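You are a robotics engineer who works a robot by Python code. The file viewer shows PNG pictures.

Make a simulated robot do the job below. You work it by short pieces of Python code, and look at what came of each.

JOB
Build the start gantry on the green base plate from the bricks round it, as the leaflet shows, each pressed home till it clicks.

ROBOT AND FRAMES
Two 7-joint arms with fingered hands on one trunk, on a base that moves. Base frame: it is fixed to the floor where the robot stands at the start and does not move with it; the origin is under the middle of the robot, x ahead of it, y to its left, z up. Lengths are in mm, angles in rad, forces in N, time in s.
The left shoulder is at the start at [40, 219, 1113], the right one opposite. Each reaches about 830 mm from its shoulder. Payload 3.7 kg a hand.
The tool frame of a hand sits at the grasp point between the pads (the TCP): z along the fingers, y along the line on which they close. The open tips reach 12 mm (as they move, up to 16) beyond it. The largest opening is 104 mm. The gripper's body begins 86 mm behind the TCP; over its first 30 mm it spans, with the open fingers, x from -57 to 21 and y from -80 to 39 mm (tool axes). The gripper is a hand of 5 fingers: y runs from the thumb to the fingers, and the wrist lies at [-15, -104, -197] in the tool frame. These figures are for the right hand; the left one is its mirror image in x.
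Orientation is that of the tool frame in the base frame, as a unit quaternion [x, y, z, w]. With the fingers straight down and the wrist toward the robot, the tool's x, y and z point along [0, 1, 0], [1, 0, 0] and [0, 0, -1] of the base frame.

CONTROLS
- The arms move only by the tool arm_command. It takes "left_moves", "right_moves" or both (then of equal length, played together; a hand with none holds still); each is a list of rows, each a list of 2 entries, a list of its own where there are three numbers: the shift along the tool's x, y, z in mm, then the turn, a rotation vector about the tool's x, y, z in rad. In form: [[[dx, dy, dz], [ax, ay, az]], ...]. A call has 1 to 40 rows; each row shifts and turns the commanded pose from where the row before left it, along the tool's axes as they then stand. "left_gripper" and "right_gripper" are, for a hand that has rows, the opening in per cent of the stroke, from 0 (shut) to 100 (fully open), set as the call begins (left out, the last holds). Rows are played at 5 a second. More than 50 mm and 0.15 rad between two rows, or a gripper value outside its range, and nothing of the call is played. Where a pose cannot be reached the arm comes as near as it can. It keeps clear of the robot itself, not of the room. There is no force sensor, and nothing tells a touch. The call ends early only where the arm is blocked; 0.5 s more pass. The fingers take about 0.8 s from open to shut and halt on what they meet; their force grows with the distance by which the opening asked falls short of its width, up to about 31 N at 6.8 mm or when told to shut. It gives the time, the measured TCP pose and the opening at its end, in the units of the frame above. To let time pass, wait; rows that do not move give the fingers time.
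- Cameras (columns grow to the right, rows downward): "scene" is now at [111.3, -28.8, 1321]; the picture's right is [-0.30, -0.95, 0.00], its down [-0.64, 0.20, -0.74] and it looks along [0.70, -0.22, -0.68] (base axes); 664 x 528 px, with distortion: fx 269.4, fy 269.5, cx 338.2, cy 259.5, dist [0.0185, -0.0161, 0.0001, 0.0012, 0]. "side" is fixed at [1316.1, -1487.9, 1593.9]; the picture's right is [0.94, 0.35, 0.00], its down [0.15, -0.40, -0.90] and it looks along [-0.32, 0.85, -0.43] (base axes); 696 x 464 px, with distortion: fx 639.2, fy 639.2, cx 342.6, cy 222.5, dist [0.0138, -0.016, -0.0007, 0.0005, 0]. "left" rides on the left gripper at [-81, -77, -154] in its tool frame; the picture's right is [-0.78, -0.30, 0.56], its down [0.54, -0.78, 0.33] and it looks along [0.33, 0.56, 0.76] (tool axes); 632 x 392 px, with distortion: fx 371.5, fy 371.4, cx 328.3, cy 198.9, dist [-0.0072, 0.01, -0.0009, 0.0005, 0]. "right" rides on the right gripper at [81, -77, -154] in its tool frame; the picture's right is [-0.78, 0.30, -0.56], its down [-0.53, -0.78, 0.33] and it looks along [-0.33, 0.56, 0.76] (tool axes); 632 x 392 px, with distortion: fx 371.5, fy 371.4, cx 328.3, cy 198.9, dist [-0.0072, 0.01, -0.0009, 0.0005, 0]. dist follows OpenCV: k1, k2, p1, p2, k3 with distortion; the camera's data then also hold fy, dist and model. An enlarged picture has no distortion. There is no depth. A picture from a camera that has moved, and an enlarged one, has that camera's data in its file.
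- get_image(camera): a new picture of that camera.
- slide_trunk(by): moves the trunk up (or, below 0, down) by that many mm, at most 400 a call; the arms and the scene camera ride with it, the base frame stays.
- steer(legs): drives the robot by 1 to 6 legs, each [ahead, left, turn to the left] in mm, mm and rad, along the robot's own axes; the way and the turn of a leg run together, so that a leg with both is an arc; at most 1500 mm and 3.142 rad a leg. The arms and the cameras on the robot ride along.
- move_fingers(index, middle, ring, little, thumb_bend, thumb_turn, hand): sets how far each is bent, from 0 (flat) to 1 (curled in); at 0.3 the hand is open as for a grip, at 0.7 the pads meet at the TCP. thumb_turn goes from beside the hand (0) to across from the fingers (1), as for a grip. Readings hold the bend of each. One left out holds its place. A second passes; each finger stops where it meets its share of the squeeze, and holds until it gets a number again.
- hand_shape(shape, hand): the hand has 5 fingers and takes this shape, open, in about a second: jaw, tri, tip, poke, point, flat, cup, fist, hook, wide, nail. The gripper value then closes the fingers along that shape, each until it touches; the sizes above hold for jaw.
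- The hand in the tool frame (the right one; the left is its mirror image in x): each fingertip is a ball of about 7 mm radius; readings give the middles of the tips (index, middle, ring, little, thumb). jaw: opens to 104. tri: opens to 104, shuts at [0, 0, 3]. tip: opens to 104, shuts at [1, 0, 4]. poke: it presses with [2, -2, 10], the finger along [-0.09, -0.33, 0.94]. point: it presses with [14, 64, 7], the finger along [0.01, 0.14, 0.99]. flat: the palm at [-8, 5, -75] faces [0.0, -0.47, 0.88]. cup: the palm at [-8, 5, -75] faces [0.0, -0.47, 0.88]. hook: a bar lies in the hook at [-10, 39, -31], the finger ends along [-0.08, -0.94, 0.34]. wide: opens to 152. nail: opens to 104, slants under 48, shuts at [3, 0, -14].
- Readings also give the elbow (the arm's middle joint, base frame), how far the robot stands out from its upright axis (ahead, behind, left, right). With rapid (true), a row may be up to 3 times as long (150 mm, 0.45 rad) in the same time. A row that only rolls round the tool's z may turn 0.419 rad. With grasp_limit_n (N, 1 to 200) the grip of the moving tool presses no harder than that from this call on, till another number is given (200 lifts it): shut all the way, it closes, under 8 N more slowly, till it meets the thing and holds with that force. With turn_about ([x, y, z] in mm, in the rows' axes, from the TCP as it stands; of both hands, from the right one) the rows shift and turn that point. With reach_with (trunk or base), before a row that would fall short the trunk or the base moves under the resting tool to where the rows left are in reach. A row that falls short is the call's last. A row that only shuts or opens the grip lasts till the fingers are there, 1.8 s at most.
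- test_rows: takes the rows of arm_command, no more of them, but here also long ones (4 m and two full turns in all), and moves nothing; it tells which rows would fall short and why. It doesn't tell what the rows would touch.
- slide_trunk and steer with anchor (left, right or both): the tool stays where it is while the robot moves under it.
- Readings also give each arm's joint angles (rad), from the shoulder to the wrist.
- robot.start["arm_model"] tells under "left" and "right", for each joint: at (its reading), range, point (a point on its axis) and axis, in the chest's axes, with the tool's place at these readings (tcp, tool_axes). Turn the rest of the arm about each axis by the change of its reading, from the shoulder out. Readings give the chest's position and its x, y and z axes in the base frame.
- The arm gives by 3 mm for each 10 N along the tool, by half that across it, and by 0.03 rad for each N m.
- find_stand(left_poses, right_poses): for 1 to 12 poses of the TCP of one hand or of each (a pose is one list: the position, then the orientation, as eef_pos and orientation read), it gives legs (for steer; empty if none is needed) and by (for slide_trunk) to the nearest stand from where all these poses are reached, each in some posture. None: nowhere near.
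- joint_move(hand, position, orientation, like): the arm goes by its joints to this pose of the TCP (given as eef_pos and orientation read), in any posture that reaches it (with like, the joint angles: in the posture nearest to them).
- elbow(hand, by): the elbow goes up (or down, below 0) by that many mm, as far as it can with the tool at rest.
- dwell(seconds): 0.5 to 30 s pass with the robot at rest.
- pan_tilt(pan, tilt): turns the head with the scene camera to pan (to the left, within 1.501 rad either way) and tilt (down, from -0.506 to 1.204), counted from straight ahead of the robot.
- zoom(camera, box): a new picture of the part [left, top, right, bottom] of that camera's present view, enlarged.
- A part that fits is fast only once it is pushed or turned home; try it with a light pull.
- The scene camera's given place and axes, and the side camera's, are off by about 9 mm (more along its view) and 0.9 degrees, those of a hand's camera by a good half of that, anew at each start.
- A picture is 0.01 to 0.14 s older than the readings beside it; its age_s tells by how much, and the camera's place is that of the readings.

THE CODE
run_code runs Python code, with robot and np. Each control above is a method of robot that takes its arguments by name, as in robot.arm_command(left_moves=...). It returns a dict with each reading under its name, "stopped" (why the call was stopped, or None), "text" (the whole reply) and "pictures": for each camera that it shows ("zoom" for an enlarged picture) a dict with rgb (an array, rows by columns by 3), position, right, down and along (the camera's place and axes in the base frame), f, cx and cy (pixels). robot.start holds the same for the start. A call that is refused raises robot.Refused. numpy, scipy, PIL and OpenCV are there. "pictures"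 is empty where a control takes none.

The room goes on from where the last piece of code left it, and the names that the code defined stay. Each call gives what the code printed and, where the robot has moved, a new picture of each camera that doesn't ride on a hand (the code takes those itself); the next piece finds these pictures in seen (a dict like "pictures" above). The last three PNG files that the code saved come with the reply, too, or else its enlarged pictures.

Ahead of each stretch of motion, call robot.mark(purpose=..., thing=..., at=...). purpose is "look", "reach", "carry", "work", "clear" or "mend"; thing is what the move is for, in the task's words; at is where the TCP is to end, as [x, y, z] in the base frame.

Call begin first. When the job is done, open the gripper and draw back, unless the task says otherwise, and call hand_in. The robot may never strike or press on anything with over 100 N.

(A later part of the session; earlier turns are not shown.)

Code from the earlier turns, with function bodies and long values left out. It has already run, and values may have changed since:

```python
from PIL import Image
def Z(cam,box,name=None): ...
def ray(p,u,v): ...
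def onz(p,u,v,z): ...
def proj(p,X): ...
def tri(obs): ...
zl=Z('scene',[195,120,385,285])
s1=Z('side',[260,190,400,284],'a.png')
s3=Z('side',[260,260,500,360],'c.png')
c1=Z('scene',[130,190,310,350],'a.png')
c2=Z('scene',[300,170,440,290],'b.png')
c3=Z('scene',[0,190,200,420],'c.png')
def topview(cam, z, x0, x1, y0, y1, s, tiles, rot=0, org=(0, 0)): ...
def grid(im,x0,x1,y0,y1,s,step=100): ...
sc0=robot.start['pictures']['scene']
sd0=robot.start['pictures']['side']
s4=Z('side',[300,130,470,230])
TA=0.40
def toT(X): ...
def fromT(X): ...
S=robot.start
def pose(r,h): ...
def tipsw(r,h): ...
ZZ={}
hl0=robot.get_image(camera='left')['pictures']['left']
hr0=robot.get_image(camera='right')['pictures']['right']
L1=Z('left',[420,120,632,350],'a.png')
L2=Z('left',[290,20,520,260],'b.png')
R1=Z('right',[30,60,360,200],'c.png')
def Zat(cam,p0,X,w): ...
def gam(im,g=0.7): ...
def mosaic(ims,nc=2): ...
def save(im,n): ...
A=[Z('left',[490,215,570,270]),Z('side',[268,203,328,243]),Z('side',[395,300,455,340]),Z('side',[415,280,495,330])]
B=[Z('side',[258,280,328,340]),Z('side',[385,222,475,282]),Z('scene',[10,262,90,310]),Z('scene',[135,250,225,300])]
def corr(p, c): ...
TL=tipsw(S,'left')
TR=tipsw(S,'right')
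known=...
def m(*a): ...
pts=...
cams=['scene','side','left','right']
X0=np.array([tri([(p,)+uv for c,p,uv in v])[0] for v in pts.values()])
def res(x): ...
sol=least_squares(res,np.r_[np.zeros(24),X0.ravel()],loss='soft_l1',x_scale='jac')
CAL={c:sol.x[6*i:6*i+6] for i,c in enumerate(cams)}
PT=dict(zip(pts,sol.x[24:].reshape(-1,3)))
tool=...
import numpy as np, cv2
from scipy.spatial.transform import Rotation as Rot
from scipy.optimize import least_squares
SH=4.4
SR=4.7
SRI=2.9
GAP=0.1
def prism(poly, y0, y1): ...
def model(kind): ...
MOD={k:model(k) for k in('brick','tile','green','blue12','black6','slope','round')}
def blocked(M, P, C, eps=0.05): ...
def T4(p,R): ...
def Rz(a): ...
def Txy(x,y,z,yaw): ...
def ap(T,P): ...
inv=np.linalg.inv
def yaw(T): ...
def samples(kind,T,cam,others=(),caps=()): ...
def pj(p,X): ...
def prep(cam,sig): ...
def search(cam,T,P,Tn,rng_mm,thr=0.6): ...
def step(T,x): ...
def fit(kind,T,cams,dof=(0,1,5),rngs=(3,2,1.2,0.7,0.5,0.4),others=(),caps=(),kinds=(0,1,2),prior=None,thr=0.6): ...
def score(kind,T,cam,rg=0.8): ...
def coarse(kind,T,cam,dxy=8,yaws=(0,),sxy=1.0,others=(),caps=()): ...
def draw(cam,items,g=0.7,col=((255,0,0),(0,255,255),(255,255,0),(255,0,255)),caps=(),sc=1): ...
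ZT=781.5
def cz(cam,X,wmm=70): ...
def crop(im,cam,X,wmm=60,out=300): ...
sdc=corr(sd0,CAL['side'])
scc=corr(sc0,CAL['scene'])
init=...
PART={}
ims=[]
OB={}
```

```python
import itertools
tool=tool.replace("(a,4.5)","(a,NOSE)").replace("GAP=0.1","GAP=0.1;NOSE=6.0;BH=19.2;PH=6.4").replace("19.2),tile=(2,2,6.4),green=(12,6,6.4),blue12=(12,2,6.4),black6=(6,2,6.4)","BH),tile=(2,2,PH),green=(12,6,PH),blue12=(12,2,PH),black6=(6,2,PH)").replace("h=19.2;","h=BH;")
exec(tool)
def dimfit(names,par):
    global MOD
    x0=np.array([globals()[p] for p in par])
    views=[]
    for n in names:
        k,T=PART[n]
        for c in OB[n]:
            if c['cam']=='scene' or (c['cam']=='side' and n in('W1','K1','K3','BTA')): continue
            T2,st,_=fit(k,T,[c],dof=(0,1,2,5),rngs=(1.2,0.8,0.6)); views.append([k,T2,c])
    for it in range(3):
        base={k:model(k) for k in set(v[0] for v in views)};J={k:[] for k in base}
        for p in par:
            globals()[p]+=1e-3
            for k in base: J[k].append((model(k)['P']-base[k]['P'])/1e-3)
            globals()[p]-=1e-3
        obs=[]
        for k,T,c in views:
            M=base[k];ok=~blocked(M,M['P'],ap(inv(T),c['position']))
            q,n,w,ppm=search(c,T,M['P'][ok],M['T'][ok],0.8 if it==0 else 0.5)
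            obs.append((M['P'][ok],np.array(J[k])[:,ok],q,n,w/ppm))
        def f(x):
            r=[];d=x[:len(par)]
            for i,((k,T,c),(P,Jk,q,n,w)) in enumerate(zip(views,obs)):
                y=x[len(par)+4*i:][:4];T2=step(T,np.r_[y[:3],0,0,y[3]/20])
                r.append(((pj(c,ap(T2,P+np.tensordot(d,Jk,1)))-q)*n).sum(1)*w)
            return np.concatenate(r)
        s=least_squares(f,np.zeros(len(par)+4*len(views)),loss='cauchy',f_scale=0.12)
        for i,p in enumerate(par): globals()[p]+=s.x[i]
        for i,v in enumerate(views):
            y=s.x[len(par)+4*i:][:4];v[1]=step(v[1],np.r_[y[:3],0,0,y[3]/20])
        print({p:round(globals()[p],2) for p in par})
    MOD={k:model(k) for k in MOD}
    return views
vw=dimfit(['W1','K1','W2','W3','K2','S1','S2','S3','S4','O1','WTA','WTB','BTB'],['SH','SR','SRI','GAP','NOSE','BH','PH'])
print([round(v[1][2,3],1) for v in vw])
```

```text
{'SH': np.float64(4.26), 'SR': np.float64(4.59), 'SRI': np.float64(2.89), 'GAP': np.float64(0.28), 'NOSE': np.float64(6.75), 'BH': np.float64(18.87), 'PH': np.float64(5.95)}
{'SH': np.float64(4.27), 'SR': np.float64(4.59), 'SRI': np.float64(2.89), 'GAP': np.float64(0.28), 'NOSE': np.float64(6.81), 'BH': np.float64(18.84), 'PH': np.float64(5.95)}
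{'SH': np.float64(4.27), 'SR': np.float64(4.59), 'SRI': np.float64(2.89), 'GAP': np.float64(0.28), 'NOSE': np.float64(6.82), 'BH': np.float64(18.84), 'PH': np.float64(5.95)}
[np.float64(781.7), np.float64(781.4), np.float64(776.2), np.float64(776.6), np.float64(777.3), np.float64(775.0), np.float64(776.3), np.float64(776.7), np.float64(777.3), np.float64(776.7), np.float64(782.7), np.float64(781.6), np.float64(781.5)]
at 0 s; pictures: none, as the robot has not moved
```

```python
SH=4.3;SR=4.6;SRI=2.9;GAP=0.25;NOSE=6.9;BH=19.1;PH=6.25
MOD={k:model(k) for k in MOD}
ims=[]
for n,k,X,a,cs,w in [('G','green',fromT([955,-312,ZT]),TA+np.pi/2,['side'],150),('B12','blue12',(PT['blueL']+PT['blueR'])/2,TA+np.pi/2-0.175,['right','side','scene'],190),('K6','black6',fromT([755,-125,ZT]),TA+np.pi/2-0.15,['left','scene'],110)]:
    T=Txy(X[0],X[1],ZT,a);C=[cz(c,[X[0],X[1],ZT+5],w) for c in cs];OB[n]=C
    T,s=coarse(k,T,C[0],12 if k!='black6' else 20,np.arange(-0.1,0.1,0.01))
    T,st,_=fit(k,T,C,rngs=(1.5,1,0.7,0.5))
    PART[n]=[k,T];print(n,toT(T[:3,3]),round(np.degrees(yaw(T)-TA),1),st)
    for c in C: ims.append(draw(c,[(k,T)]))
save(mosaic(ims,2),'a')
cc=lambda p,c:corr(p,CAL[c])
S4=cc(s4,'side');C3=cc(c3,'scene');C1=cc(c1,'scene');C2=cc(c2,'scene')
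for n,o in {'lidTL_front':[(S4,274,8),(C3,195,110)],'lidTL_back':[(S4,306,1),(C3,193,93)],'caseFR':[(S4,381,380),(C1,249,203)],'lidhingeR':[(S4,347,318),(C1,243,180)],'lidTR_front':[(S4,297,108),(cc(L2,'left'),120,135)],'lidTR_back':[(S4,333,103),(cc(L2,'left'),89,119)]}.items():
    X,e=tri(o);print(n,toT(X),e)
for n,p,u,v,z in [('caseBR',S4,609,377,ZT),('caseFR',S4,381,380,ZT),('caseFL',C3,333,226,ZT),('tabFL',scc,207,372,ZT),('tabFR',C2,577,268,ZT),('tabFR',sdc,241,344,ZT),('tabBR',sdc,511,341,ZT),('tab2BL',S4,527,88,ZT),('tab2FL',S4,51,89,ZT),('tab2FR',C1,213,458,ZT),('standBR',sdc,399,309,ZT+3),('matFR',C1,190,447,ZT),('gaugeBR',cc(B[2],'scene'),528,786-524,ZT+10),('gaugeBL',C3,84,284,ZT+10),('gaugeFR',C3,284,285,ZT+5)]:
    print(n,toT(onz(p,u,v,z)))
def onv(p,u,v,ax,val):
    o=toT(p['position']);d=toT(ray(p,u,v));t=(val-o[ax])/d[ax];return o+t*d
print('caseTop',onv(S4,612,316,1,-130),onv(S4,557,197,0,1015))
print('stand support',onv(cc(s3,'side'),385,176,2,ZT+3),onv(cc(s3,'side'),335,0,1,-570),onv(cc(s1,'side'),628,263,2,ZT+3))
w1=Z('scene',[30,370,130,460],'b.png');w2=Z('side',[400,0,696,464],'c.png')
```

```text
G [ 954.  -311.2  781.5] 89.5 [(1650, 2069, 0.175)]
B12 [ 551.5 -467.   781.5] 80.0 [(468, 979, 0.271), (872, 991, 0.137), (159, 945, 0.634)]
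K6 [ 750.4 -129.5  781.5] 80.3 [(488, 687, 0.105), (387, 651, 0.179)]
lidTL_front [779.8 107.7 994.1] [1.411430694288519, 1.4114306942881465]
lidTL_back [804.6 106.6 998.9] [0.55133458691479, 0.5513345869147072]
caseFR [ 843.4 -138.8  782.4] [0.36592864907234257, 0.3659286490725051]
lidhingeR [ 815.5 -138.6  830. ] [3.286810654245306, 3.2868106542454654]
lidTR_front [ 777.2 -141.7  994.2] [1.500638322913409, 1.5006383229134632]
lidTR_back [ 804.1 -138.9  998.9] [1.1639503149163795, 1.1639503149163943]
caseBR [1012.7 -138.6  781.5]
caseFR [ 843.9 -136.2  781.5]
caseFL [848.3 105.5 781.5]
tabFL [452.1 -28.7 781.5]
tabFR [ 452.8 -760.2  781.5]
tabFR [ 453.2 -761.8  781.5]
tabBR [1027.2 -775.   781.5]
tab2BL [1057.   528.6  781.5]
tab2FL [595.5 548.7 781.5]
tab2FR [583.4 -24.5 781.5]
standBR [ 803.  -646.4  784.5]
matFR [603.2 -15.1 781.5]
gaugeBR [897.  151.9 791.5]
gaugeBL [908.6 314.3 791.5]
gaugeFR [776.7 156.  786.5]
caseTop [1013.5 -130.   826.9] [1015.   119.8  825.1]
stand support [ 796.7 -569.3  784.5] [ 752.2 -570.   948.5] [ 808.3 -319.3  784.5]
at 0 s; pictures: a.png, b.png, c.png
```

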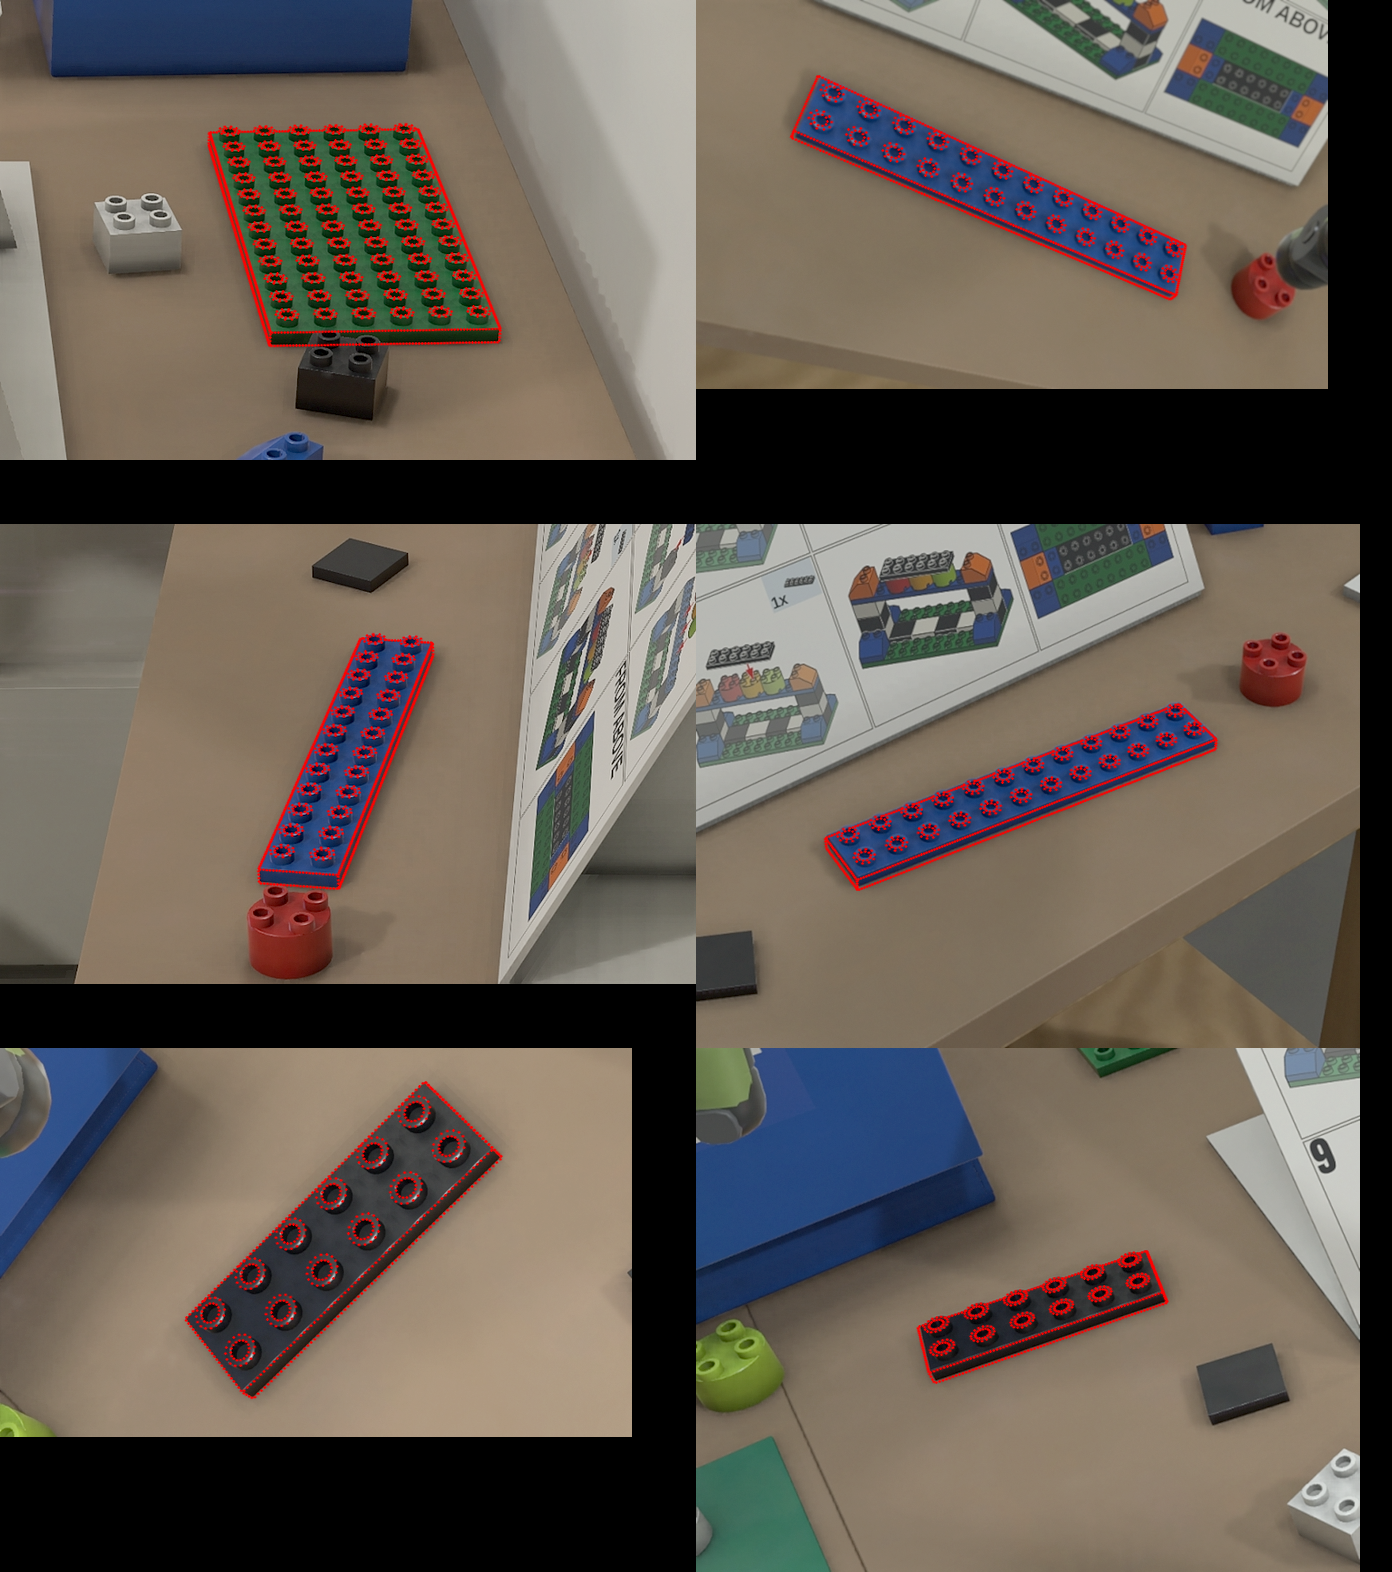

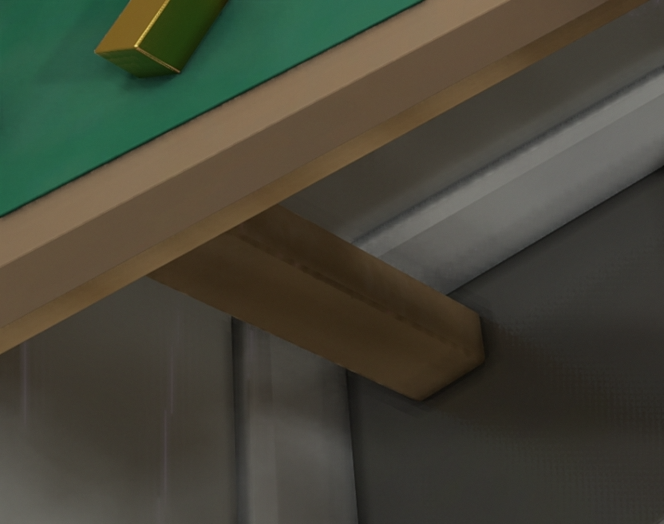

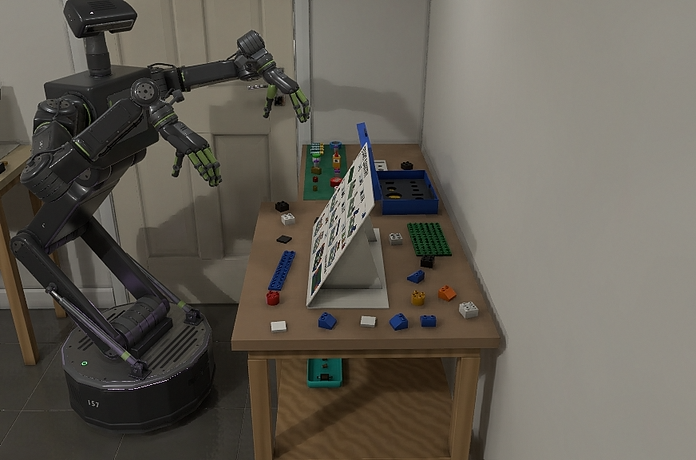

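```python
W1c=cc(w1,'scene');Cc=cc(c,'scene') if False else None
for n,p,u,v,z in [('base1',W1c,460,288,0),('base2',W1c,660,167,0),('baseL',W1c,353,500,0),('baseL2',W1c,347,375,0),('leg2BL',W1c,420,400,0),('legFL',scc,272,447,0),('legFR',scc,382,354,0),('door',sdc,260,307,0),('door2',sdc,0,313,0),('legBehind',sdc,37,369,0),('tabBehind',sdc,36,150,ZT)]:
    print(n,toT(onz(p,u,v,z)))
cs_=Z('scene',[395,180,515,275],'a.png')
print('corner',onv(sdc,433,140,1,560),onv(sdc,441,5,1,560))
for u,v in [(30,300),(200,190)]: pass
sh=Z('side',[230,330,530,464],'b.png')
```

```text
base1 [1063.1  471.3    0. ]
base2 [1061.8  329.     0. ]
baseL [949.7 551.3  -0. ]
baseL2 [1048.6  546.3    0. ]
leg2BL [992.5 505.8   0. ]
legFL [498.  -58.7   0. ]
legFR [ 483.6 -704.8    0. ]
door [336.5 595.4  -0. ]
door2 [-828.9  596.5    0. ]
legBehind [-504.7  186.2    0. ]
tabBehind [-487.4  546.4  781.5]
corner [1078.5  560.   793.1] [1078.6  560.  1307.7]
at 0 s; pictures: a.png, b.png
```

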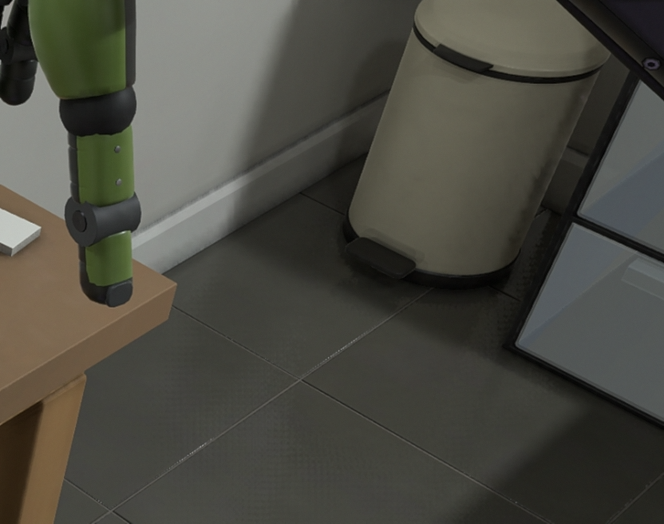

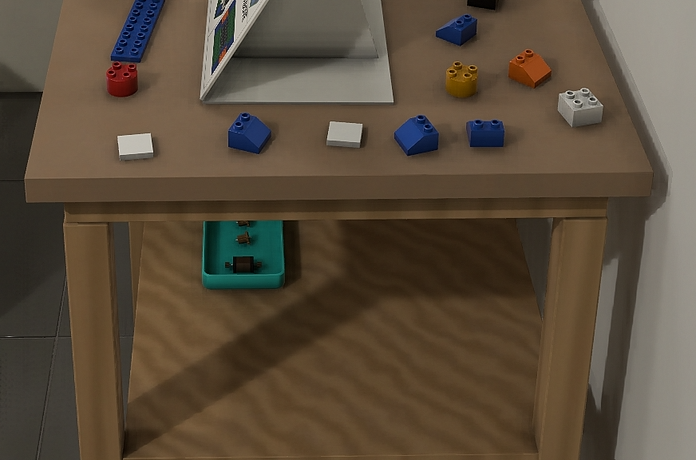

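```python
CS=cc(cs_,'scene');SHc=cc(sh,'side')
for n,p,u,v,z in [('sk1',CS,165,272,0),('sk2',CS,300,192,0),('sk3',CS,365,153,0),('tile1',CS,300,378,0),('tile2',CS,110,513,0),('tile3',CS,430,290,0),('tile4',CS,175,307,0),('cab',CS,505,346,0),('cab2',CS,660,432,0)]:
    print(n,toT(onz(p,u,v,z)))
print('legs',onv(SHc,80,460,1,-735),onv(SHc,124,460,1,-735),onv(SHc,536,460,1,-735),onv(SHc,580,460,1,-735),onv(SHc,330,456,1,-725))
print('leg top',onv(SHc,64,225,1,-735),onv(SHc,606,222,1,-735),onv(SHc,27,203,1,-762),onv(SHc,652,196,1,-770))
b2=cc(Z('side',[0,200,348,464]),'side')
print('base',toT(onz(b2,160,285,235)),toT(onz(b2,428,250,235)),toT(onz(b2,290,330,235)),toT(onz(b2,290,413,10)))
```

```text
sk1 [ 1011.  -1789.4     0. ]
sk2 [ 1002.8 -2135.8     0. ]
sk3 [  999.2 -2322.5     0. ]
tile1 [  740.2 -1725.9     0. ]
tile2 [  746.2 -1315.      0. ]
tile3 [  729.7 -2050.4     0. ]
tile4 [  949.1 -1728.8     0. ]
cab [  592.1 -2008.3     0. ]
cab2 [  368.9 -1990.6     0. ]
legs [ 479.6 -735.   407. ] [ 525.1 -735.   405.1] [ 957.8 -735.   387.1] [1004.7 -735.   385.1] [ 740.9 -725.   391.4]
leg top [ 481.6 -735.   708.8] [1002.8 -735.   695.5] [ 452.8 -762.   755.7] [1031.9 -770.   751.4]
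base [-243.7  -94.2  235. ] [264.1  -1.6 235. ] [  43.  -238.3  235. ] [   5.6 -212.1   10. ]
at 0 s; pictures: 132_zoom.png
```

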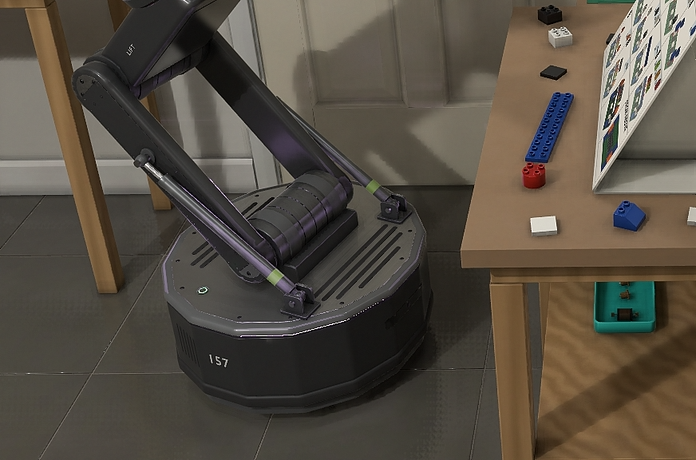

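```python
kin=r'''
AM=robot.start['arm_model']
KIN={}
for h in('left','right'):
    a=AM[h];ax=np.array(a['axis']);ax/=np.linalg.norm(ax,axis=1,keepdims=True)
    R=np.array(a['tool_axes']).T;U,_,Vt=np.linalg.svd(R)
    KIN[h]=dict(q0=np.array(a['at']),rng=np.array(a['range']),p=np.array(a['point']),ax=ax,T=T4(a['tcp'],U@Vt))
def rod(a,t):
    K=np.array([[0,-a[2],a[1]],[a[2],0,-a[0]],[-a[1],a[0],0]]);return np.eye(3)+np.sin(t)*K+(1-np.cos(t))*K@K
def fk(h,q,C=np.eye(4)):
    k=KIN[h];R=C[:3,:3];t=C[:3,3];P=np.zeros((7,3));A=np.zeros((7,3))
    for i in range(7):
        P[i]=R@k['p'][i]+t;A[i]=R@k['ax'][i];Ri=rod(k['ax'][i],q[i]-k['q0'][i]);R=R@Ri;t=P[i]-R@k['p'][i]
    return T4(t,R)@k['T'],P,A
def rv(R):
    return Rot.from_matrix(R).as_rotvec()
def jac(T,P,A): return np.vstack([np.cross(A,T[:3,3]-P).T/300,A.T])
def ik(h,Tt,q,C,it=60,qref=None,kn=0.0):
    q=np.array(q,float);lo,hi=KIN[h]['rng'].T
    for i in range(it):
        T,P,A=fk(h,q,C);e=np.r_[(Tt[:3,3]-T[:3,3])/300,rv(Tt[:3,:3]@T[:3,:3].T)]
        n=np.linalg.norm(e)
        if n<2e-4 and (qref is None or i>it-3): break
        J=jac(T,P,A);Jp=J.T@np.linalg.inv(J@J.T+(1e-4+0.01*n)*np.eye(6));dq=Jp@e
        if qref is not None and i<it-6: dq+=kn*(np.eye(7)-Jp@J)@(qref-q)
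        m=abs(dq).max()
        if m>0.3: dq*=0.3/m
        q=np.clip(q+dq,lo+0.02,hi-0.02)
    T,P,A=fk(h,q,C)
    return q,np.linalg.norm(Tt[:3,3]-T[:3,3])+300*np.linalg.norm(rv(Tt[:3,:3]@T[:3,:3].T))
def selfmotion(h,Tt,q,C,ds=0.08,n=60):
    lo,hi=KIN[h]['rng'].T;out=[q]
    for sg in(1,-1):
        qq=q.copy();prev=None;l=[]
        for i in range(n):
            T,P,A=fk(h,qq,C);v=np.linalg.svd(jac(T,P,A))[2][-1]
            if prev is None: v=v*sg*np.sign(v[2] if abs(v[2])>1e-6 else 1)
            elif v@prev<0: v=-v
            prev=v;qq=qq+ds*v
            if (qq<lo+0.02).any() or (qq>hi-0.02).any(): break
            qq,e=ik(h,Tt,qq,C,6)
            if e>1: break
            l.append(qq.copy())
        out=out+l if sg==1 else l[::-1]+out
    return out
def chest(u,v,hd,z):
    x,y=fromT([u,v]);return Txy(x,y,z,hd+TA)
def chestR(r): 
    R=np.array(r['chest axes']).T;U,_,Vt=np.linalg.svd(R);return T4(r['chest position'],U@Vt)
def armcaps(h,q,C):
    T,P,A=fk(h,q,C);s=1 if h=='right' else -1;t=lambda x,y,z:ap(T,[s*x,y,z])
    w=P[5];hd=(P[6]-w)/np.linalg.norm(P[6]-w);fa=(w-P[4])/np.linalg.norm(w-P[4])
    return [('sh',P[1],P[1],78),('up',P[1],P[2],58),('up',P[2],P[3],52),('elb',P[3]-A[3]*22,P[3]+A[3]*22,58),('fore',P[3],P[4],50),('fore',P[4],w,48),('wr',w-A[5]*22,w+A[5]*22,44),('wr',w-hd*20,w+hd*60,42),
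      ('palm',w+hd*60,t(-15,-25,-100),38),('palm',t(0,10,-75),t(-38,10,-82),22),('cam',t(81,-77,-154),t(88,-88,-168),24),('cam',t(88,-88,-168),w+hd*60,12)]
def sph(caps,d=18):
    S=[];N=[]
    for n,a,b,r in caps:
        for t in np.linspace(0,1,max(1,int(np.linalg.norm(b-a)/d)+1+(np.linalg.norm(b-a)>1))): S.append(np.r_[a+t*(b-a),r]);N.append(n)
    return np.array(S),N
def boxT(lo,hi,rot=0):
    c=(np.array(lo)+np.array(hi))/2;return T4(fromT(c),Rz(TA+rot)),(np.array(hi)-np.array(lo))/2
def quad(a,b,c,d,th):
    a,b,c,d=[fromT(x) for x in(a,b,c,d)];x=(b-a+c-d)/2;y=(d-a+c-b)/2;lx=np.linalg.norm(x);x/=lx;y=y-(y@x)*x;ly=np.linalg.norm(y);y/=ly
    return T4((a+b+c+d)/4,np.stack([x,y,np.cross(x,y)],1)),np.array([lx/2,ly/2,th/2])
OBS={'leaf':quad([633.5,-227.5,784],[612.6,-643,784],[763,-652,1045],[784,-234,1045],8),
 'supR':quad([720,-569,784],[800,-569,784],[760,-569,950],[715,-569,950],6),'supL':quad([720,-319,784],[810,-319,784],[770,-319,950],[725,-319,950],6),
 'supR2':boxT([700,-572,781],[800,-566,850]),'supL2':boxT([700,-322,781],[810,-316,850]),
 'case':boxT([843,-139,781],[1015,110,828]),'lid':quad([830,-140,828],[830,108,828],[791,108,998],[791,-140,998],30),
 'wall':boxT([1057,-3000,0],[1157,2400,2500],-0.0233),'wallL':boxT([-1500,555,0],[1200,700,2500],-0.0233),
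 'table':boxT([452,-768,750],[1040,-28,781.5]),'table2':boxT([585,-28,750],[1055,545,781.5]),'clutter':boxT([610,5,781],[770,530,850]),'gauge':boxT([775,150,781],[910,318,825])}
def sdf(X,o):
    T,hs=OBS[o];L=abs((X-T[:3,3])@T[:3,:3])-hs
    return np.linalg.norm(np.maximum(L,0),axis=-1)+np.minimum(L.max(-1),0)
def clear(caps,skip=()):
    S,N=sph(caps);out={}
    for o in OBS:
        if o in skip: continue
        d=sdf(S[:,:3],o)-S[:,3];i=d.argmin();out[o]=(round(float(d[i])),N[i])
    return out
def worst(c,n=3): return sorted([(v[0],k,v[1]) for k,v in c.items()])[:n]
def drawcaps(cam,caps,im=None):
    im=gam(cam['rgb']).copy() if im is None else im
    S,N=sph(caps,40)
    for s in S:
        d=(s[:3]-cam['position'])@cam['along']
        if d>s[3]*1.5:
            q=pj(cam,s[:3]);cv2.circle(im,(int(q[0]),int(q[1])),int(s[3]*cam['f']/d),(255,0,0),1)
    return im
'''
open('kin.py','w').write(kin);exec(kin)
C0=chestR(S)
z=cc(Z('side',[20,20,330,220]),'side');z2=cc(Z('side',[230,20,330,130]),'side');z3=cc(Z('scene',[360,55,560,215]),'scene');z4=cc(Z('scene',[0,20,220,200]),'scene')
caps=sum([armcaps(h,S[h+'_joint angles'],C0) for h in('left','right')],[])
for h in('left','right'):
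    T,P,A_=fk(h,S[h+'_joint angles'],C0);print(T[:3,3],S[h+'_eef_pos'],P[3],S[h+'_elbow'],ap(inv(T),P[5]),np.linalg.norm(P[3]-P[1]),np.linalg.norm(P[5]-P[3]))
save(mosaic([drawcaps(k,caps) for k in(z,z2,z3,z4)]),'a')
```

```text
[ 542.2  137.1 1078.4] [545.8, 136.2, 1076.8] [ 305.   387.2 1159.7] [306.1, 387.6, 1160.2] [  15.1 -104.4 -197.2] 317.8192253771601 293.4906591095563
[ 492.3 -268.2 1035. ] [496.1, -269.1, 1033.7] [ 229.8 -469.6 1068.8] [229.8, -470.6, 1067.6] [ -14.9 -104.4 -197.2] 317.8295613547831 293.5298617237683
at 0 s; pictures: a.png
```

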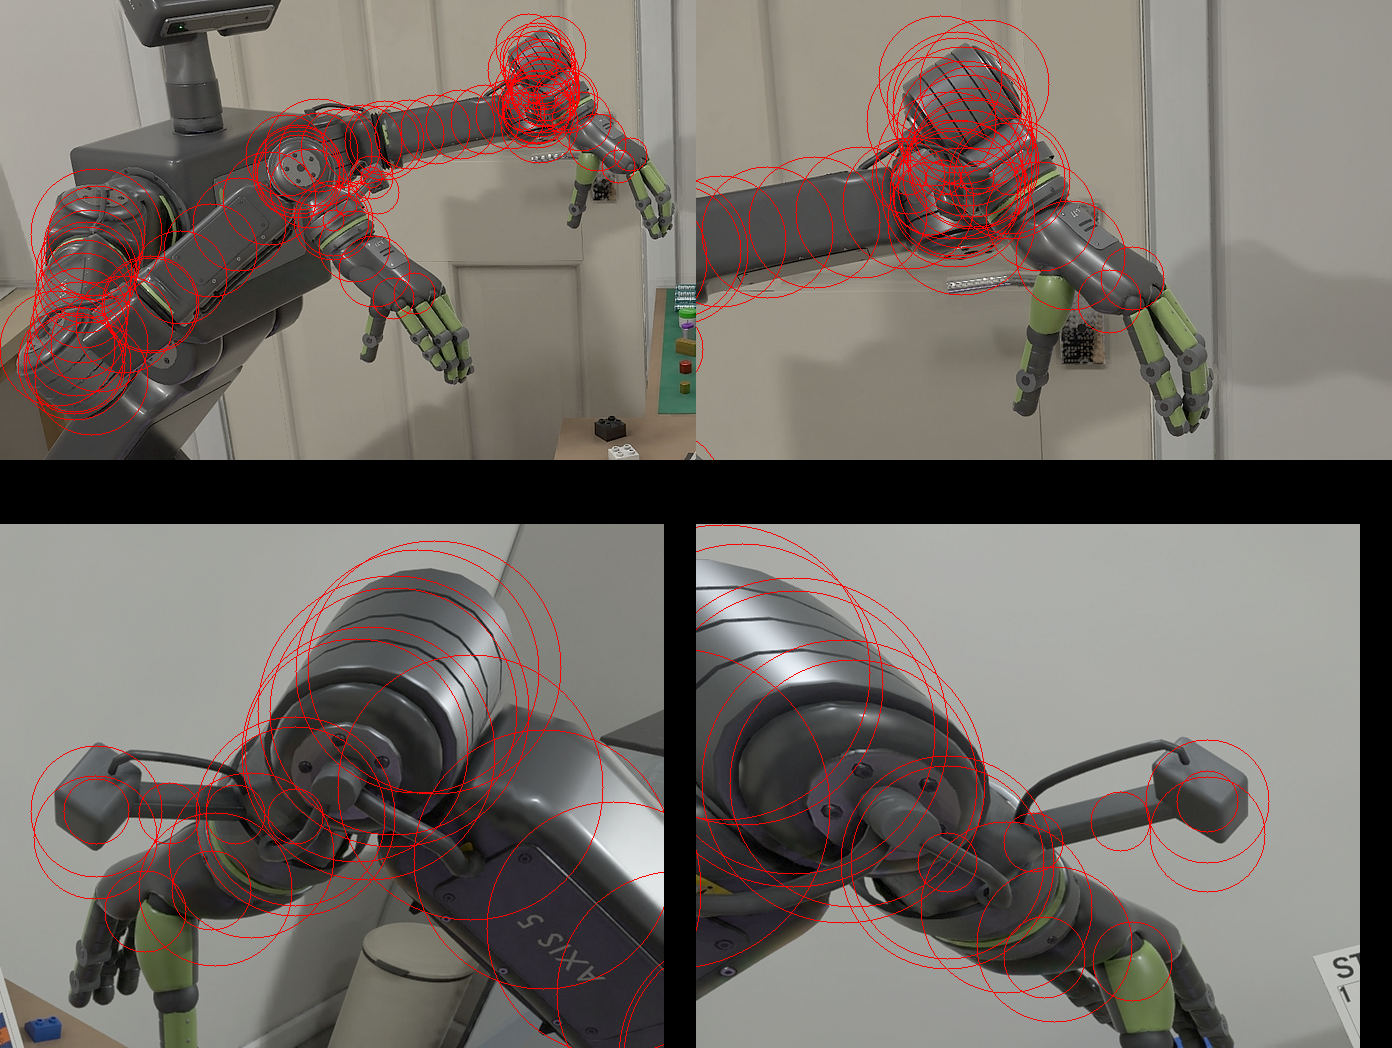

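```python
RD=np.array([[0,1,0],[1,0,0],[0,0,-1.]]).T
def HP(u,v,z,a,tilt=0):
    # hand pose; a = direction of tool y in the table frame (deg); tilt about tool y (deg)
    return T4(fromT([u,v,z]),Rz(np.radians(a)+TA)@RD@Rot.from_rotvec([0,np.radians(tilt),0]).as_matrix())
def margin(h,q): 
    lo,hi=KIN[h]['rng'].T;return np.minimum(q-lo,hi-q).min()
SEED={'right':np.array(S['right_joint angles']),'left':np.array(S['left_joint angles'])}
def family(h,T,C,seeds=None):
    for s in seeds or [SEED[h],np.array([1.4,0.3,-0.5,1.0,-1.5,1.2,-1.5]),np.array([1.2,0.2,0,1.0,0,-1.2,0])]:
        q,e=ik(h,T,s,C,80)
        if e<1: return selfmotion(h,T,q,C,0.12,40)
    return []
def report(h,T,C,full=False):
    F=family(h,T,C);rows=[]
    for q in F:
        w=worst(clear(armcaps(h,q,C)),1)[0];P=fk(h,q,C)[1];rows.append((w,toT(P[3]).round(),q.round(2)))
    if full:
        for r in rows[::2]: print('   ',r)
    return rows
np.set_printoptions(precision=2)
for st in [(720,-960,120,1112),(720,-930,130,1150),(700,-960,110,1112)]:
    C=chest(st[0],st[1],np.radians(st[2]),st[3]);print(st,toT(ap(C,KIN['right']['p'][1])))
    print(' across');report('right',HP(954,-311,786,0),C,True)
    print(' along');report('right',HP(927,-451,795,70),C,True)
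```

```text
06.]), array([ 1.  ,  1.59, -1.5 ,  2.28, -2.58,  1.31, -1.29]))
    ((-98, 'wall', 'up'), array([1159., -648., 1107.]), array([ 0.83,  1.59, -1.33,  2.28, -2.58,  1.31, -1.29]))
    ((-99, 'wall', 'up'), array([1158., -648., 1108.]), array([ 0.65,  1.59, -1.16,  2.28, -2.58,  1.31, -1.28]))
    ((-99, 'wall', 'up'), array([1158., -647., 1109.]), array([ 0.48,  1.59, -0.99,  2.28, -2.58,  1.3 , -1.28]))
    ((-99, 'wall', 'up'), array([1158., -646., 1110.]), array([ 0.31,  1.59, -0.82,  2.28, -2.58,  1.3 , -1.27]))
    ((-100, 'wall', 'up'), array([1157., -646., 1112.]), array([ 0.14,  1.6 , -0.66,  2.28, -2.58,  1.3 , -1.27]))
    ((-100, 'wall', 'up'), array([1156., -644., 1115.]), array([-0.03,  1.61, -0.49,  2.28, -2.57,  1.29, -1.26]))
    ((-102, 'wall', 'up'), array([1155., -642., 1120.]), array([-0.2 ,  1.63, -0.33,  2.28, -2.57,  1.28, -1.24]))
    ((-99, 'wall', 'fore'), array([1149., -635., 1134.]), array([-0.37,  1.68, -0.19,  2.28, -2.57,  1.25, -1.19]))
    ((-99, 'wall', 'fore'), array([1133., -620., 1165.]), array([-0.49,  1.8 , -0.14,  2.28, -2.56,  1.17, -1.07]))
    ((-105, 'wall', 'elb'), array([1108., -603., 1199.]), array([-0.57,  1.95, -0.15,  2.28, -2.56,  1.09, -0.92]))
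    ((-101, 'wall', 'elb'), array([1076., -588., 1228.]), array([-0.62,  2.1 , -0.18,  2.28, -2.58,  1.  , -0.77]))
    ((-67, 'wall', 'elb'), array([1041., -575., 1252.]), array([-0.67,  2.24, -0.22,  2.28, -2.62,  0.92, -0.61]))
    ((-32, 'wall', 'elb'), array([1004., -565., 1268.]), array([-0.72,  2.37, -0.26,  2.28, -2.67,  0.85, -0.44]))
    ((5, 'wall', 'elb'), array([ 966., -558., 1279.]), array([-0.77,  2.49, -0.3 ,  2.28, -2.74,  0.79, -0.26]))
(720, -930, 130, 1150) [ 863.14 -760.81 1150.8 ]
 across
    ((-35, 'wall', 'elb'), array([1017., -483., 1166.]), array([ 1.84,  1.24, -2.52,  1.54, -1.82,  1.43, -0.51]))
    ((-43, 'wall', 'elb'), array([1026., -488., 1152.]), array([ 1.72,  1.29, -2.34,  1.54, -1.88,  1.49, -0.52]))
    ((-48, 'wall', 'elb'), array([1033., -492., 1141.]), array([ 1.58,  1.31, -2.15,  1.54, -1.92,  1.54, -0.54]))
    ((-52, 'wall', 'elb'), array([1038., -496., 1131.]), array([ 1.44,  1.33, -1.97,  1.54, -1.96,  1.58, -0.55]))
    ((-55, 'wall', 'elb'), array([1041., -499., 1122.]), array([ 1.29,  1.34, -1.79,  1.54, -2.  ,  1.62, -0.57]))
    ((-57, 'wall', 'elb'), array([1045., -503., 1113.]), array([ 1.14,  1.35, -1.61,  1.54, -2.04,  1.65, -0.59]))
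    ((-59, 'wall', 'elb'), array([1047., -506., 1105.]), array([ 0.99,  1.35, -1.43,  1.54, -2.07,  1.68, -0.6 ]))
    ((-60, 'wall', 'elb'), array([1049., -509., 1095.]), array([ 0.85,  1.34, -1.24,  1.54, -2.11,  1.71, -0.62]))
    ((-61, 'wall', 'elb'), array([1051., -513., 1085.]), array([ 0.7 ,  1.32, -1.06,  1.54, -2.15,  1.75, -0.64]))
    ((-61, 'wall', 'elb'), array([1053., -518., 1073.]), array([ 0.56,  1.3 , -0.88,  1.54, -2.2 ,  1.78, -0.67]))
    ((-60, 'wall', 'elb'), array([1053., -523., 1059.]), array([ 0.44,  1.26, -0.7 ,  1.54, -2.26,  1.83, -0.7 ]))
    ((-61, 'wall', 'elb'), array([1052., -530., 1042.]), array([ 0.32,  1.21, -0.52,  1.54, -2.34,  1.88, -0.75]))
    ((-60, 'wall', 'elb'), array([1049., -538., 1021.]), array([ 0.24,  1.14, -0.36,  1.54, -2.44,  1.94, -0.82]))
 along
    ((-101, 'wall', 'up'), array([1160., -677., 1073.]), array([-1.13,  1.05,  0.56,  2.38,  0.3 , -1.36,  1.68]))
    ((-97, 'wall', 'up'), array([1155., -702., 1038.]), array([-1.  ,  0.93,  0.52,  2.38,  0.28, -1.4 ,  1.54]))
    ((-101, 'wall', 'up'), array([1142., -728., 1002.]), array([-0.89,  0.8 ,  0.51,  2.38,  0.26, -1.44,  1.38]))
    ((-100, 'wall', 'up'), array([1122., -751.,  966.]), array([-0.78,  0.67,  0.52,  2.38,  0.22, -1.48,  1.22]))
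    ((-105, 'wall', 'elb'), array([1094., -771.,  933.]), array([-0.69,  0.53,  0.54,  2.38,  0.19, -1.51,  1.05]))
    ((-89, 'wall', 'elb'), array([1060., -787.,  903.]), array([-0.59,  0.4 ,  0.58,  2.38,  0.14, -1.54,  0.89]))
    ((-53, 'wall', 'elb'), array([1021., -799.,  878.]), array([-0.5 ,  0.27,  0.63,  2.38,  0.09, -1.56,  0.72]))
    ((-12, 'wall', 'elb'), array([ 978., -805.,  858.]), array([-0.4 ,  0.15,  0.68,  2.38,  0.04, -1.57,  0.56]))
    ((11, 'table', 'elb'), array([ 933., -806.,  844.]), array([-0.3 ,  0.03,  0.75,  2.38, -0.01, -1.58,  0.39]))
    ((4, 'table', 'elb'), array([ 888., -803.,  837.]), array([-0.2 , -0.07,  0.83,  2.38, -0.05, -1.57,  0.23]))
    ((1, 'table', 'elb'), array([ 843., -795.,  835.]), array([-0.08, -0.17,  0.92,  2.38, -0.1 , -1.56,  0.07]))
    ((1, 'table', 'elb'), array([ 800., -782.,  840.]), array([ 0.04, -0.25,  1.02,  2.38, -0.15, -1.54, -0.08]))
    ((4, 'table', 'elb'), array([ 761., -767.,  850.]), array([ 0.17, -0.32,  1.12,  2.38, -0.18, -1.51, -0.23]))
    ((16, 'table', 'elb'), array([ 726., -748.,  864.]), array([ 0.31, -0.37,  1.24,  2.38, -0.22, -1.48, -0.38]))
(700, -960, 110, 1112) [ 892.37 -849.97 1112.8 ]
 across
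    ((12, 'supL', 'wr'), array([ 964., -542., 1146.]), array([ 1.75,  0.61, -2.52,  1.1 , -1.5 ,  1.36, -0.78]))
    ((1, 'wall', 'elb'), array([ 978., -545., 1131.]), array([ 1.69,  0.67, -2.35,  1.1 , -1.63,  1.44, -0.78]))
    ((-9, 'wall', 'elb'), array([ 990., -548., 1114.]), array([ 1.62,  0.71, -2.18,  1.1 , -1.75,  1.52, -0.79]))
    ((-15, 'wall', 'elb'), array([ 999., -551., 1097.]), array([ 1.54,  0.75, -2.01,  1.1 , -1.87,  1.59, -0.81]))
    ((-19, 'wall', 'elb'), array([1006., -555., 1080.]), array([ 1.45,  0.77, -1.83,  1.1 , -1.98,  1.66, -0.83]))
    ((-20, 'wall', 'elb'), array([1010., -559., 1062.]), array([ 1.36,  0.78, -1.65,  1.1 , -2.09,  1.72, -0.87]))
    ((-19, 'wall', 'elb'), array([1011., -563., 1044.]), array([ 1.27,  0.78, -1.48,  1.1 , -2.21,  1.78, -0.91]))
    ((-20, 'wall', 'elb'), array([1010., -568., 1027.]), array([ 1.18,  0.77, -1.3 ,  1.1 , -2.33,  1.83, -0.95]))
    ((-20, 'wall', 'elb'), array([1007., -572., 1009.]), array([ 1.1 ,  0.75, -1.13,  1.1 , -2.45,  1.88, -1.01]))
    ((-17, 'wall', 'elb'), array([1001., -577.,  992.]), array([ 1.02,  0.72, -0.97,  1.1 , -2.59,  1.92, -1.07]))
    ((-11, 'wall', 'elb'), array([ 993., -582.,  975.]), array([ 0.95,  0.67, -0.8 ,  1.1 , -2.72,  1.96, -1.14]))
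 along
    ((-99, 'wall', 'up'), array([1140., -652., 1139.]), array([ 1.97,  1.28, -2.5 ,  2.18, -2.5 ,  1.19, -1.23]))
    ((-99, 'wall', 'fore'), array([1146., -659., 1124.]), array([ 1.83,  1.32, -2.33,  2.18, -2.51,  1.22, -1.28]))
    ((-100, 'wall', 'up'), array([1150., -664., 1111.]), array([ 1.68,  1.35, -2.15,  2.18, -2.52,  1.25, -1.32]))
    ((-102, 'wall', 'up'), array([1153., -668., 1101.]), array([ 1.52,  1.37, -1.98,  2.18, -2.53,  1.28, -1.36]))
    ((-100, 'wall', 'up'), array([1155., -672., 1092.]), array([ 1.36,  1.38, -1.8 ,  2.18, -2.53,  1.3 , -1.39]))
    ((-99, 'wall', 'up'), array([1156., -676., 1084.]), array([ 1.2 ,  1.38, -1.63,  2.18, -2.54,  1.32, -1.41]))
    ((-98, 'wall', 'up'), array([1158., -679., 1075.]), array([ 1.04,  1.38, -1.45,  2.17, -2.55,  1.33, -1.44]))
    ((-97, 'wall', 'up'), array([1159., -683., 1066.]), array([ 0.88,  1.37, -1.27,  2.17, -2.56,  1.35, -1.47]))
    ((-97, 'wall', 'fore'), array([1159., -687., 1057.]), array([ 0.73,  1.36, -1.1 ,  2.17, -2.57,  1.37, -1.5 ]))
    ((-98, 'wall', 'fore'), array([1159., -691., 1046.]), array([ 0.57,  1.34, -0.92,  2.17, -2.58,  1.4 , -1.54]))
    ((-97, 'wall', 'fore'), array([1159., -697., 1032.]), array([ 0.42,  1.31, -0.75,  2.17, -2.6 ,  1.42, -1.58]))
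    ((-98, 'wall', 'up'), array([1157., -704., 1013.]), array([ 0.28,  1.26, -0.57,  2.17, -2.62,  1.46, -1.64]))
    ((-102, 'wall', 'up'), array([1152., -714.,  989.]), array([ 0.16,  1.18, -0.41,  2.17, -2.65,  1.5 , -1.73]))
    ((-97, 'wall', 'up'), array([1141., -726.,  959.]), array([ 0.08,  1.07, -0.26,  2.17, -2.7 ,  1.56, -1.83]))
    ((-99, 'wall', 'up'), array([1124., -739.,  926.]), array([ 0.03,  0.95, -0.14,  2.17, -2.77,  1.61, -1.96]))
    ((-107, 'wall', 'elb'), array([1100., -751.,  893.]), array([ 0.01,  0.81, -0.04,  2.17, -2.84,  1.66, -2.1 ]))
at 0 s; pictures: none, as the robot has not moved
```

```python
def elbowcircle(h,T,C,n=24):
    s=1 if h=='right' else -1
    Sp=ap(C,KIN[h]['p'][1]);W=ap(T,[-15*s,-104.4,-197.2]);d=np.linalg.norm(W-Sp);a,b=317.8,293.5
    if d>600: return None
    x=(a*a-b*b+d*d)/2/d;r=np.sqrt(a*a-x*x);e=(W-Sp)/d;out=np.cross(e,[0,0,1])*s;out/=np.linalg.norm(out);up=np.cross(out,e)*s
    return Sp,W,Sp+x*e,r,out,up,d
def quick(h,T,C,angs=(-35,-15,0,15,35)):
    ec=elbowcircle(h,T,C)
    if ec is None: return -999,0
    Sp,W,c,r,out,up,d=ec;m=1e9;t=np.linspace(0,1,12)[:,None]
    for a in np.radians(angs):
        E=c+r*(np.cos(a)*out+np.sin(a)*up);X=np.vstack([Sp+t*(E-Sp),E+t*(W-E)]);rr=np.r_[np.linspace(70,70,12),np.linspace(65,48,12)]
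        for o in('leaf','wall','wallL','lid','supR','supL','table'): m=min(m,(sdf(X,o)-rr).min())
    return m,d
tg={'plate':[HP(954,-311,786,0),HP(954,-311,860,0),HP(954,-335,786,0)],'K2':[HP(927,-451,795,69),HP(927,-451,860,69)],'K2b':[HP(927,-451,795,-21),HP(927,-451,860,-21)],'W3':[HP(860,-323,795,96),HP(860,-323,860,96)],'S4':[HP(885,-523,795,49),HP(885,-523,860,49)]}
for k,Ts in tg.items():
    rs=[]
    for u in range(560,760,30):
        for v in range(-1200,-900,30):
            for hd in(90,105,120):
                for z in(1112,1200):
                    C=chest(u,v,np.radians(hd),z);q=[quick('right',T,C) for T in Ts]
                    if max(x[1] for x in q)<575: rs.append((round(min(x[0] for x in q)),u,v,hd,z,round(q[0][1]),toT(ap(C,KIN['right']['p'][1])).round().tolist()))
    rs.sort(reverse=True);print(k)
    for r in rs[:6]: print('  ',r)
```

```text
plate
   (20, 620, -990, 120, 1200, 569, [790.0, -848.0, 1201.0])
   (20, 620, -1020, 120, 1112, 570, [790.0, -878.0, 1113.0])
   (20, 590, -990, 120, 1200, 573, [760.0, -848.0, 1201.0])
   (20, 590, -1020, 120, 1112, 574, [760.0, -878.0, 1113.0])
   (20, 560, -930, 105, 1200, 563, [761.0, -837.0, 1201.0])
   (20, 560, -960, 105, 1112, 563, [761.0, -867.0, 1113.0])
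K2
   (30, 560, -1200, 120, 1200, 573, [730.0, -1058.0, 1201.0])
   (14, 560, -1200, 120, 1112, 547, [730.0, -1058.0, 1113.0])
   (6, 560, -1170, 120, 1200, 546, [730.0, -1028.0, 1201.0])
   (5, 590, -1200, 120, 1200, 564, [760.0, -1058.0, 1201.0])
   (5, 560, -1170, 105, 1112, 556, [761.0, -1077.0, 1113.0])
   (3, 560, -1110, 90, 1200, 573, [778.0, -1072.0, 1201.0])
K2b
   (0, 680, -1020, 90, 1112, 573, [898.0, -982.0, 1113.0])
   (0, 680, -1110, 120, 1112, 555, [850.0, -968.0, 1113.0])
   (0, 650, -1020, 90, 1112, 569, [868.0, -982.0, 1113.0])
   (0, 650, -1050, 105, 1200, 570, [851.0, -957.0, 1201.0])
   (0, 650, -1080, 120, 1200, 552, [820.0, -938.0, 1201.0])
   (0, 650, -1080, 105, 1112, 573, [851.0, -987.0, 1113.0])
W3
   (32, 590, -1110, 120, 1112, 570, [760.0, -968.0, 1113.0])
   (27, 560, -1080, 120, 1112, 549, [730.0, -938.0, 1113.0])
   (20, 560, -1050, 105, 1112, 559, [761.0, -957.0, 1113.0])
   (19, 590, -1080, 120, 1200, 568, [760.0, -938.0, 1201.0])
   (18, 560, -1050, 120, 1200, 549, [730.0, -908.0, 1201.0])
   (10, 620, -1110, 120, 1112, 564, [790.0, -968.0, 1113.0])
S4
   (13, 590, -1170, 90, 1200, 561, [808.0, -1132.0, 1201.0])
   (13, 590, -1200, 90, 1112, 564, [808.0, -1162.0, 1113.0])
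   (13, 560, -1170, 90, 1200, 563, [778.0, -1132.0, 1201.0])
   (13, 560, -1170, 90, 1112, 537, [778.0, -1132.0, 1113.0])
   (13, 560, -1200, 105, 1200, 542, [761.0, -1107.0, 1201.0])
   (13, 560, -1200, 90, 1112, 566, [778.0, -1162.0, 1113.0])
at 0 s; pictures: none, as the robot has not moved
```

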